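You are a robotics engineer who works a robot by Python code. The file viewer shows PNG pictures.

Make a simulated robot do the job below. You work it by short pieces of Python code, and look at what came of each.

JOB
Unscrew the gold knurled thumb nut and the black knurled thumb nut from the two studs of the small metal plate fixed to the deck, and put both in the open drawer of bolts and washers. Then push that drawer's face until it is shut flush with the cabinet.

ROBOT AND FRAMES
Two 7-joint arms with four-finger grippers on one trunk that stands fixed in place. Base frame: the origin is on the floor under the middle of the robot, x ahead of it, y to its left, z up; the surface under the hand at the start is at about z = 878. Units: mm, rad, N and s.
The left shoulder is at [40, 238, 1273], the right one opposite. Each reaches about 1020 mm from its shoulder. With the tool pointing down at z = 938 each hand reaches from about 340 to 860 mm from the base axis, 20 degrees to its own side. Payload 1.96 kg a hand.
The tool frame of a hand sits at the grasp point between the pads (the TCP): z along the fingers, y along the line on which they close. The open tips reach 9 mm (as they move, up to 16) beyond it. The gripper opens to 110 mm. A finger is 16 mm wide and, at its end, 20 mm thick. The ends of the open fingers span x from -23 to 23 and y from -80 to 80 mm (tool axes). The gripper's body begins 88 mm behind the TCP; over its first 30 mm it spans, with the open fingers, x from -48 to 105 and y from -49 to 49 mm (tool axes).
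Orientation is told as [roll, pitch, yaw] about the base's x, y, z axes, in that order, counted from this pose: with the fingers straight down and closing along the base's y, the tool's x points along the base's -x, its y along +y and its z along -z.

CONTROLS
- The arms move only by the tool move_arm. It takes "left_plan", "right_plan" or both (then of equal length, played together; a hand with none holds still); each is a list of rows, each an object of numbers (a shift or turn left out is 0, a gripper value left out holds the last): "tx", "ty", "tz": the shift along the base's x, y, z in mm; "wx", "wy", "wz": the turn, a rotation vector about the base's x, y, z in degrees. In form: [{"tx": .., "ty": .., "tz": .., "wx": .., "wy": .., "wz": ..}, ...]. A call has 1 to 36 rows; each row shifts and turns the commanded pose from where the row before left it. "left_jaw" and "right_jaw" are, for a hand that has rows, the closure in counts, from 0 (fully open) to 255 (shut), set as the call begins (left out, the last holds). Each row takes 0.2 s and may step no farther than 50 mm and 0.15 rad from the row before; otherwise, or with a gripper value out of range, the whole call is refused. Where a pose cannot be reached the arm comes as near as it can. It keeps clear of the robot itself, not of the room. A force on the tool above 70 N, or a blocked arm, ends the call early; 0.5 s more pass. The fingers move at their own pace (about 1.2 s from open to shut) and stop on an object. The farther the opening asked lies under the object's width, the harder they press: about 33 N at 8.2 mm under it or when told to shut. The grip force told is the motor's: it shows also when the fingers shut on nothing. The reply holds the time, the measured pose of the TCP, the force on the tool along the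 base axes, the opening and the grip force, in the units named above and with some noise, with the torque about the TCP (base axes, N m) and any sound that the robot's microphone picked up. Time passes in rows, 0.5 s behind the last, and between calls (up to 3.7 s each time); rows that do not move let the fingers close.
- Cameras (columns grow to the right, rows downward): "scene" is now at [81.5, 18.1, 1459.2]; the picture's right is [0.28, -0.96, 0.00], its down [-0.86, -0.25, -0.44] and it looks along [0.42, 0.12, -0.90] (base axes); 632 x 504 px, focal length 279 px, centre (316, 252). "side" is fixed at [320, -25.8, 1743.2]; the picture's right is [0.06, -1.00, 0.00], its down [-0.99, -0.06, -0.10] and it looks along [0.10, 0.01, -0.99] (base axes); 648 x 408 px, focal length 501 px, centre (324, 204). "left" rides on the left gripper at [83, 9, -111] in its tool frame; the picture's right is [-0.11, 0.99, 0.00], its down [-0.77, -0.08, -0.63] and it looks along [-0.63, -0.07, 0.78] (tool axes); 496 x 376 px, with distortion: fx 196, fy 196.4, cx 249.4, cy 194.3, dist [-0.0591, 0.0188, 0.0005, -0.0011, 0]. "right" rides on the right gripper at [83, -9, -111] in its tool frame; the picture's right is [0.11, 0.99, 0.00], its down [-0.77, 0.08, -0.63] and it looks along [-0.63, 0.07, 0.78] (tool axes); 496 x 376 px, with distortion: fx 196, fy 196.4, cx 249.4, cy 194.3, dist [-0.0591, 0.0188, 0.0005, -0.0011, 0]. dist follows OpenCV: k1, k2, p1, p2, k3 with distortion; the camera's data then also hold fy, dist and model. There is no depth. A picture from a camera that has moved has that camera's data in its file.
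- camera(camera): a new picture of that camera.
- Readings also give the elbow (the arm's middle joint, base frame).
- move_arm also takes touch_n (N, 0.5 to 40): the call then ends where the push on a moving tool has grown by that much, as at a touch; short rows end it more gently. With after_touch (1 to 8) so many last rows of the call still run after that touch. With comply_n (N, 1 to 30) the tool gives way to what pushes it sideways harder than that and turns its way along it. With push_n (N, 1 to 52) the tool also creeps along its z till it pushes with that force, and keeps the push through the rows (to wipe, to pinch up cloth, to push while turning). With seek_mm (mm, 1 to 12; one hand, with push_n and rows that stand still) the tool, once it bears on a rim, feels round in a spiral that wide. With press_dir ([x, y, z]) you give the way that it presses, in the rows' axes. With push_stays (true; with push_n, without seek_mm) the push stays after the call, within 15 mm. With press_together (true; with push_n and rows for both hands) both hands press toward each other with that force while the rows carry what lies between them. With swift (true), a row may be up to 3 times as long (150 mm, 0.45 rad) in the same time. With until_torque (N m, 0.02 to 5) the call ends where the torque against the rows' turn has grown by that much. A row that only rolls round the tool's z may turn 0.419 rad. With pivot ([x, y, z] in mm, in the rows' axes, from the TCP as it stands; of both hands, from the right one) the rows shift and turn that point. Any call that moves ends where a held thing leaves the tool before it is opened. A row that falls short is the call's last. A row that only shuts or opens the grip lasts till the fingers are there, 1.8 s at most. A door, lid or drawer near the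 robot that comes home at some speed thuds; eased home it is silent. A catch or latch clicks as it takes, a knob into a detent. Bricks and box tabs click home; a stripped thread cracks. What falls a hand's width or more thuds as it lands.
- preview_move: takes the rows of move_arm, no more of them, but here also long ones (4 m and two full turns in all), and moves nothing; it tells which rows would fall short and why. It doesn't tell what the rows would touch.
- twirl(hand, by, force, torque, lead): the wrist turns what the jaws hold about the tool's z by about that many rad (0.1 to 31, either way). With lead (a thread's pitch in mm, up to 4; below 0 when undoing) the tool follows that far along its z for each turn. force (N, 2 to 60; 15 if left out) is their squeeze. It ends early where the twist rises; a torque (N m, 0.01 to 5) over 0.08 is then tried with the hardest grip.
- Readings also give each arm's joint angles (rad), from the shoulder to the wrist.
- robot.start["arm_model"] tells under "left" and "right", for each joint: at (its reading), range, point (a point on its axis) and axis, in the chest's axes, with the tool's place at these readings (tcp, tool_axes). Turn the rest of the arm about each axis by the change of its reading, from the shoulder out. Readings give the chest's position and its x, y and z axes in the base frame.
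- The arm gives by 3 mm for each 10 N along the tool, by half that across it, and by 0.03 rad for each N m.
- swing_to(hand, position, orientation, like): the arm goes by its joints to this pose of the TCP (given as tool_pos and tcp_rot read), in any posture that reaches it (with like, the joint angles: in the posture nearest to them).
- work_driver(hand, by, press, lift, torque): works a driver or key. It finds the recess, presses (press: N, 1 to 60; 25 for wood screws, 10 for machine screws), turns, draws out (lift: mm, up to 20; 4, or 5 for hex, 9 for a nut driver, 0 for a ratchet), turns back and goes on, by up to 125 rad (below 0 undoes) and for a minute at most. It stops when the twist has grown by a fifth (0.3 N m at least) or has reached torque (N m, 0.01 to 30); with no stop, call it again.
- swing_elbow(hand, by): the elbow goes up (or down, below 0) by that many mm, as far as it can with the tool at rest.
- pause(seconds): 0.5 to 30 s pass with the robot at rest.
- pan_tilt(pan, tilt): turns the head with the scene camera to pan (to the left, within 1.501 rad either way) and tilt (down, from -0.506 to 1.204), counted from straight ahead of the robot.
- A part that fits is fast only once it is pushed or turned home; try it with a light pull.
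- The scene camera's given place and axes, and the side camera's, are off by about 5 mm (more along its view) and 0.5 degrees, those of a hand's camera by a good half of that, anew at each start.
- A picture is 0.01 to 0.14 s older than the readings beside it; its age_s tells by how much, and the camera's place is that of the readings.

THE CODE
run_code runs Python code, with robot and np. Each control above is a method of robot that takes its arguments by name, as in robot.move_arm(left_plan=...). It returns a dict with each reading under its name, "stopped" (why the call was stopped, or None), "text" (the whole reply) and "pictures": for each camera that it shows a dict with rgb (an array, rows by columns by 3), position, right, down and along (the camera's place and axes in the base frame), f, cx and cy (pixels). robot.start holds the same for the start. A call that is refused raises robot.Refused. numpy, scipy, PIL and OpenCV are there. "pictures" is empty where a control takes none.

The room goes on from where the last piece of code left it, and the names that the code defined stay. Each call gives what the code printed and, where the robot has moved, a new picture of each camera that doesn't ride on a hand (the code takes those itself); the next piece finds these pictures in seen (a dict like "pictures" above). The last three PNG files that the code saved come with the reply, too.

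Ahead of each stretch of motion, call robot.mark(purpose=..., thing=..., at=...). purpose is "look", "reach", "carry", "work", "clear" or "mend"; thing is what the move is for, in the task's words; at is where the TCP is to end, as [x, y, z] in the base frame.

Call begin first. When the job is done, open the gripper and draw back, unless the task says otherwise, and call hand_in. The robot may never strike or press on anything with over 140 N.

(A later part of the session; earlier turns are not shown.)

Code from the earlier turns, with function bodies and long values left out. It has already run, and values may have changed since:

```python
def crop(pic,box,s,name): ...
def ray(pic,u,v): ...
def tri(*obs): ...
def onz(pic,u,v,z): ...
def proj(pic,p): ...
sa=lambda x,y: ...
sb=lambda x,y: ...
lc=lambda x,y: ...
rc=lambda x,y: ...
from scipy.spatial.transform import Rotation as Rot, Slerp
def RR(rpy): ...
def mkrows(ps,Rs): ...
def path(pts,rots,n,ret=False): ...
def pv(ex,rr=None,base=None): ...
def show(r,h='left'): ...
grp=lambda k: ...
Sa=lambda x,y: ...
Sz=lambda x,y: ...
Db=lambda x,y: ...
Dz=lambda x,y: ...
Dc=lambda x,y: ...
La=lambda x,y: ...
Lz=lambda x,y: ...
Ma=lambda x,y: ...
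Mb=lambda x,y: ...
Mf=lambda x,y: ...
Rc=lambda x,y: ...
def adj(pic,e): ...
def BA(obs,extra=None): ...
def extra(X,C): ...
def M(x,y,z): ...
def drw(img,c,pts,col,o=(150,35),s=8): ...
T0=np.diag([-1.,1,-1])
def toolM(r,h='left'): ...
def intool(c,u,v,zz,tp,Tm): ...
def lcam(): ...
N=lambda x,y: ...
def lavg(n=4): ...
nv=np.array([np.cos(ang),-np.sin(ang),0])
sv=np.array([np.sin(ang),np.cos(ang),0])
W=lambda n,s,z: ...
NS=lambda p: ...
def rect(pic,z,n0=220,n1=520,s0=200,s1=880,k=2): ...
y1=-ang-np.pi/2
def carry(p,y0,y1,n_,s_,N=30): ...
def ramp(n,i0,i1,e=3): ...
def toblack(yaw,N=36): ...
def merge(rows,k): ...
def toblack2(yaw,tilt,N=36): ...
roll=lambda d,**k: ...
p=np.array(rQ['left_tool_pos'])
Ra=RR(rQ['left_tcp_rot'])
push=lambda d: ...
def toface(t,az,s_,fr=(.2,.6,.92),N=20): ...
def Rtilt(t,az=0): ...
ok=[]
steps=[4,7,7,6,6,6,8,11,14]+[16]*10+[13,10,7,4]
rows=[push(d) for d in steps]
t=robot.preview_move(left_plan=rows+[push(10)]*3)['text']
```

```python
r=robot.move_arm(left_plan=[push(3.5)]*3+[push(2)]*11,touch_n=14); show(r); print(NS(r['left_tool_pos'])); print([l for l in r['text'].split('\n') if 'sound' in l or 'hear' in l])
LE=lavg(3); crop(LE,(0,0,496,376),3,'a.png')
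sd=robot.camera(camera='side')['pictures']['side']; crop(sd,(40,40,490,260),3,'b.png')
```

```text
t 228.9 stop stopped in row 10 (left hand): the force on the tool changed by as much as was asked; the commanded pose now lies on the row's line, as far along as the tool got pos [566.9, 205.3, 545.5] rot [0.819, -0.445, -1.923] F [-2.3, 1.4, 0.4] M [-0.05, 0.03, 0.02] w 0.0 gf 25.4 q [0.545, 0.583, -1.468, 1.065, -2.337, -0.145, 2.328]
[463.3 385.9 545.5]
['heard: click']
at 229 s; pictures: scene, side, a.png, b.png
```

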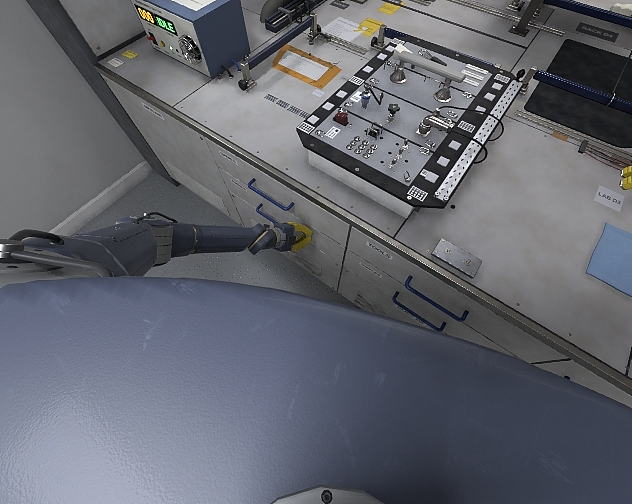

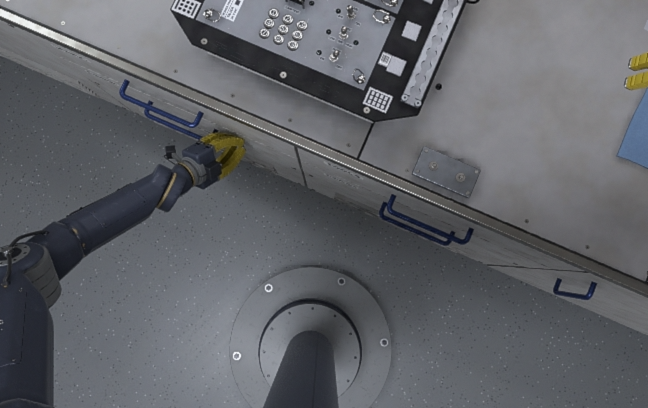

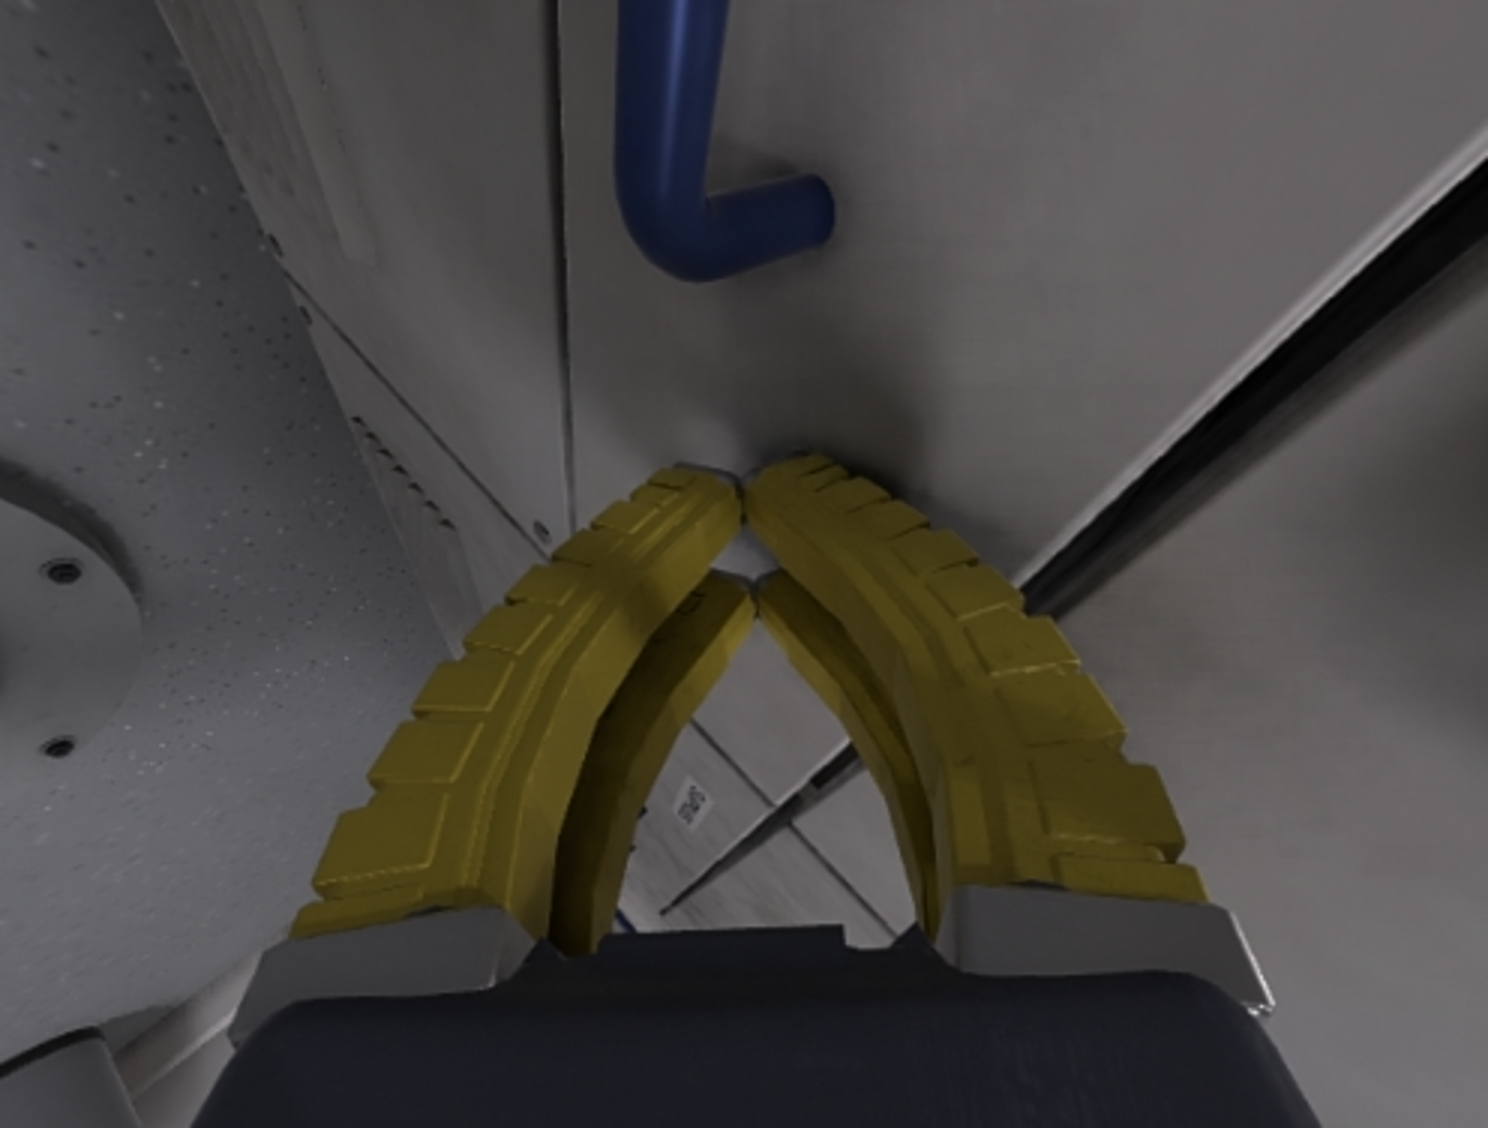

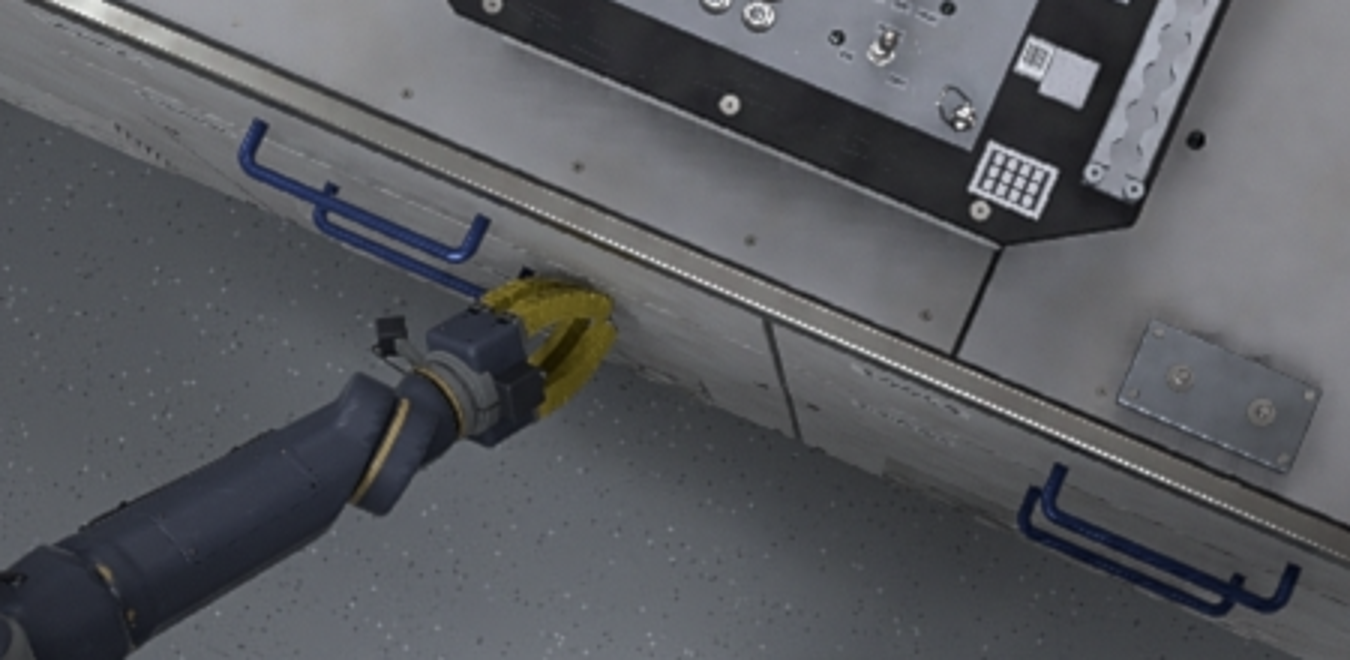

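```python
back=lambda d: dict(tx=float(-nv[0]*d),ty=float(-nv[1]*d),tz=float(.8*d))
A=[back(d) for d in (6,14,16)]; Bk=[back(d) for d in (16,24,26,24,16,6)]
t=robot.preview_move(left_plan=A+Bk)['text']; print(t)
if t.startswith('every'):
    robot.mark(purpose='clear',thing="drawer's face",at=W(315,386,664).round().tolist())
    r=robot.move_arm(left_plan=A); print([l for l in r['text'].split('\n') if 'hear' in l])
    r=robot.move_arm(left_plan=Bk,left_jaw=0); show(r); print([l for l in r['text'].split('\n') if 'hear' in l])
LF=lavg(3); crop(LF,(0,0,496,376),3,'a.png')
sc=robot.camera(camera='scene')['pictures']['scene']; crop(sc,(160,150,500,350),4,'b.png')
sd=robot.camera(camera='side')['pictures']['side']; crop(sd,(40,40,490,260),3,'c.png')
```

```text
every row is in reach
[]
t 231.7 stop None pos [428.3, 255.6, 664.5] rot [0.816, -0.447, -1.917] F [0.2, 0.6, -0.2] M [0.0, -0.01, 0.02] w 110.1 gf 0.1 q [-0.054, 0.853, -0.731, 1.787, -2.51, 0.307, 1.953]
[]
at 232 s; pictures: scene, side, a.png, b.png, c.png
```

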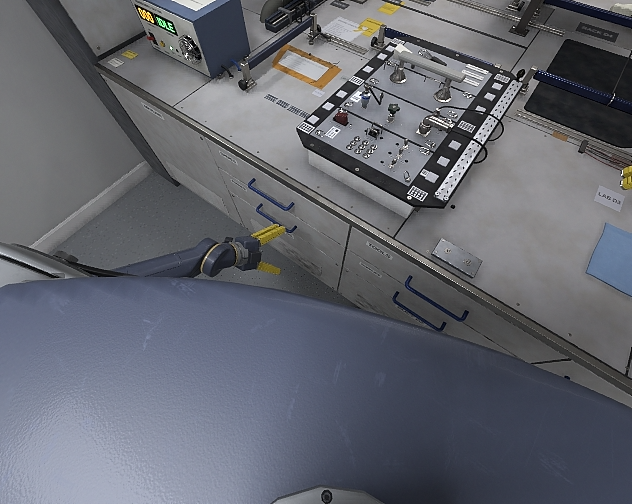

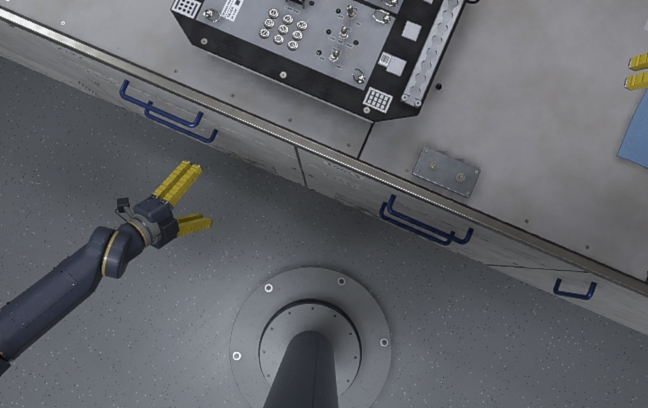

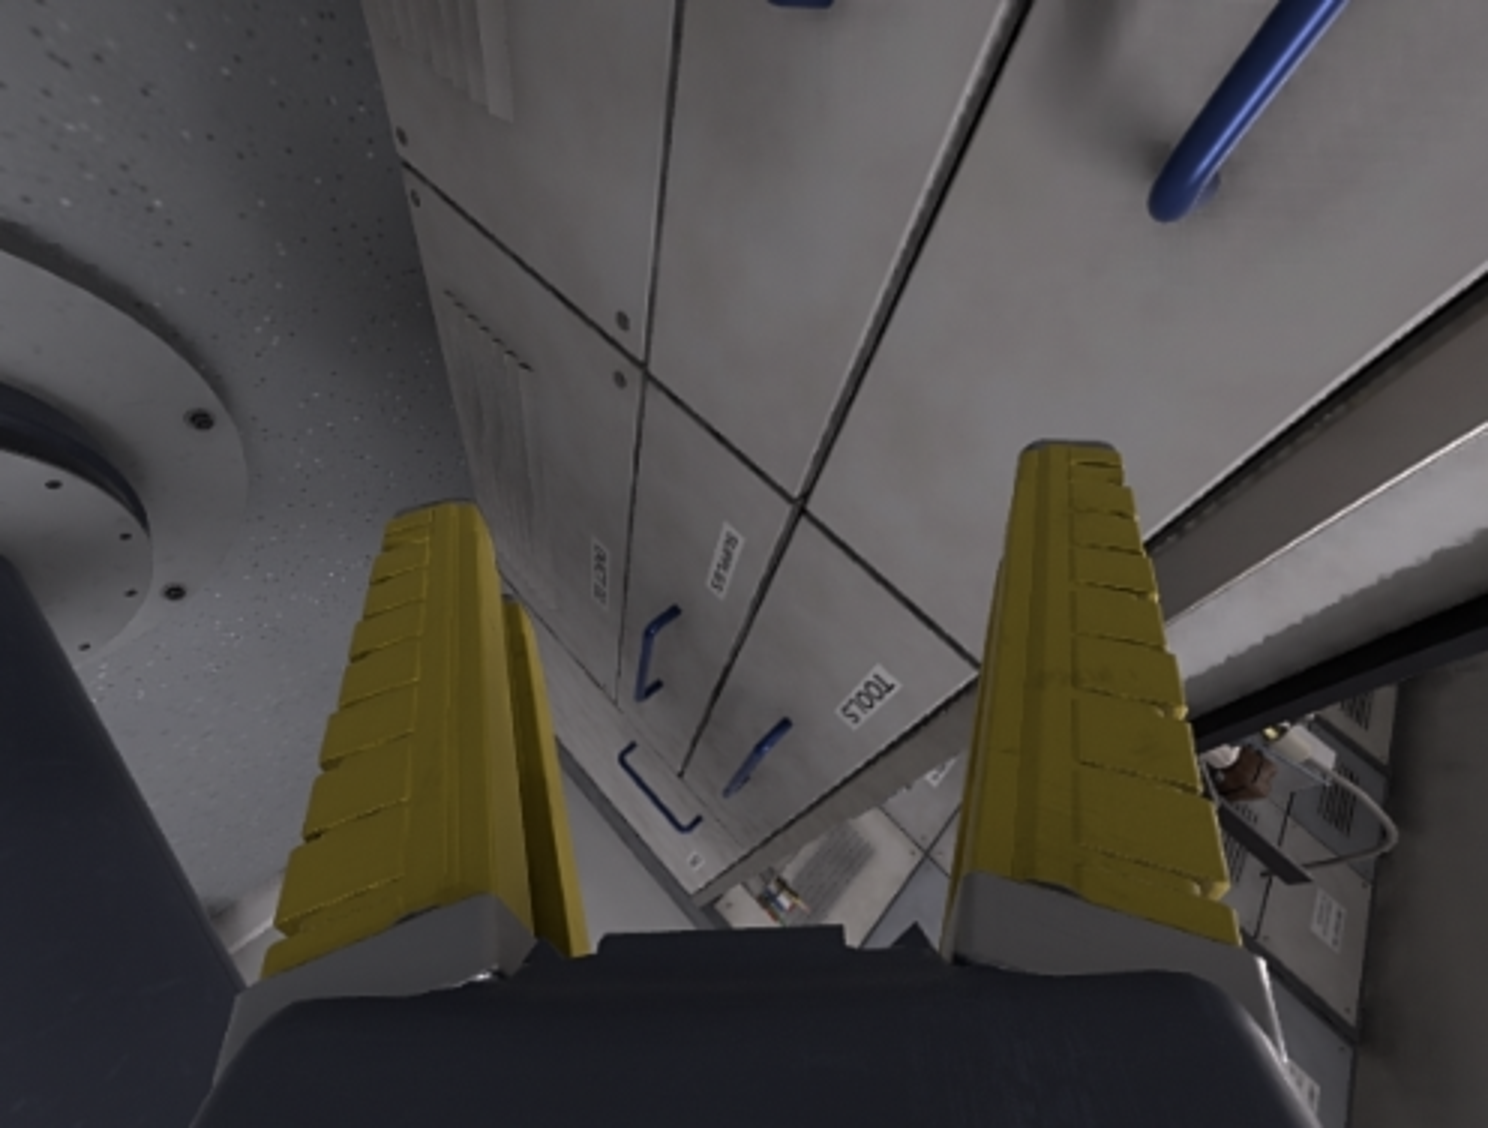

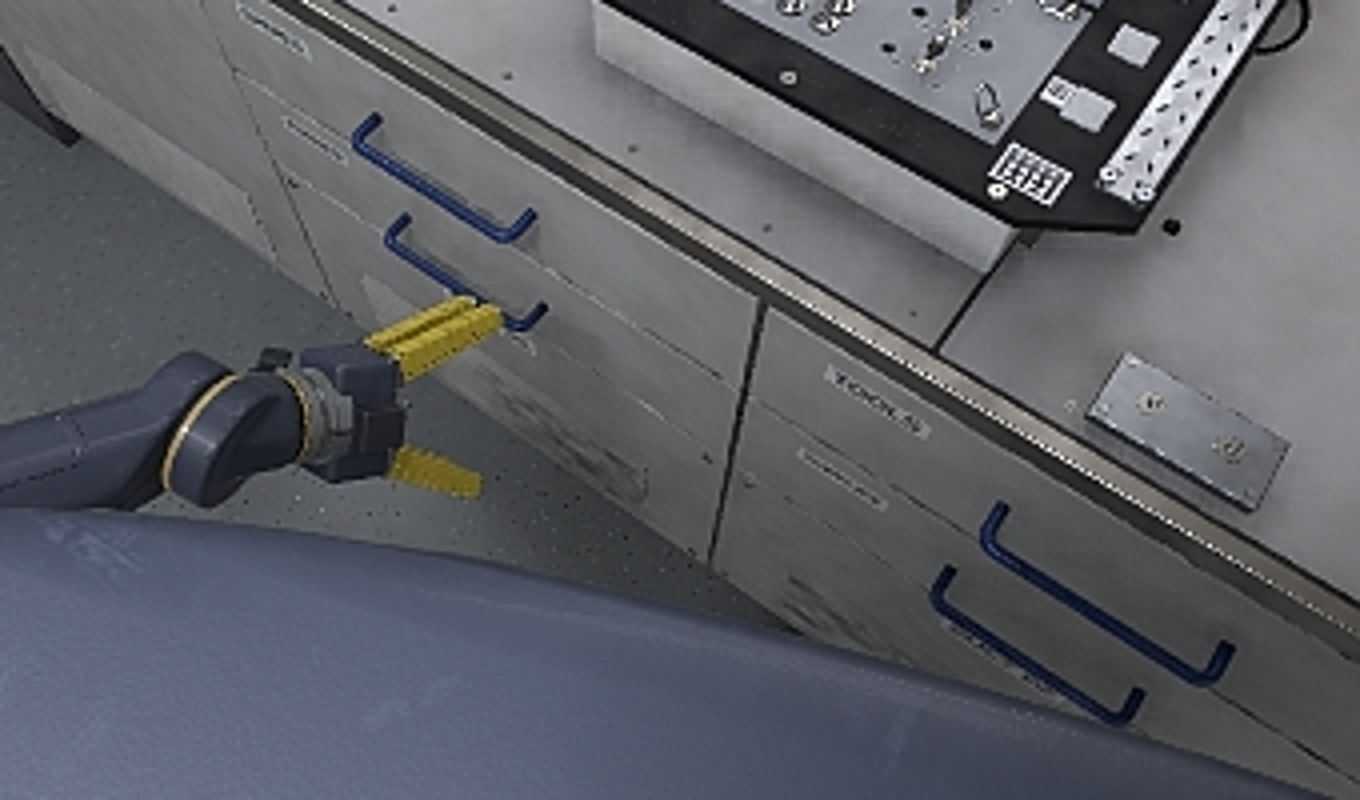

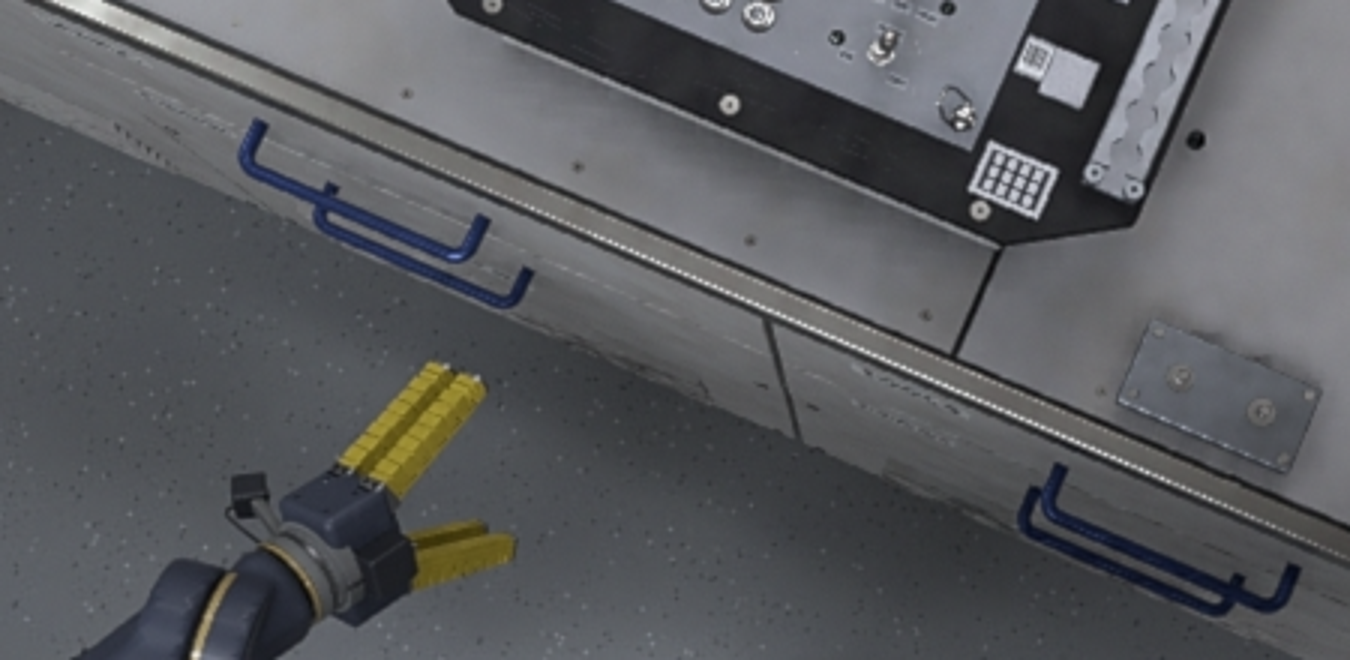

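Request:
hand_in()

```text
Handed in.
```

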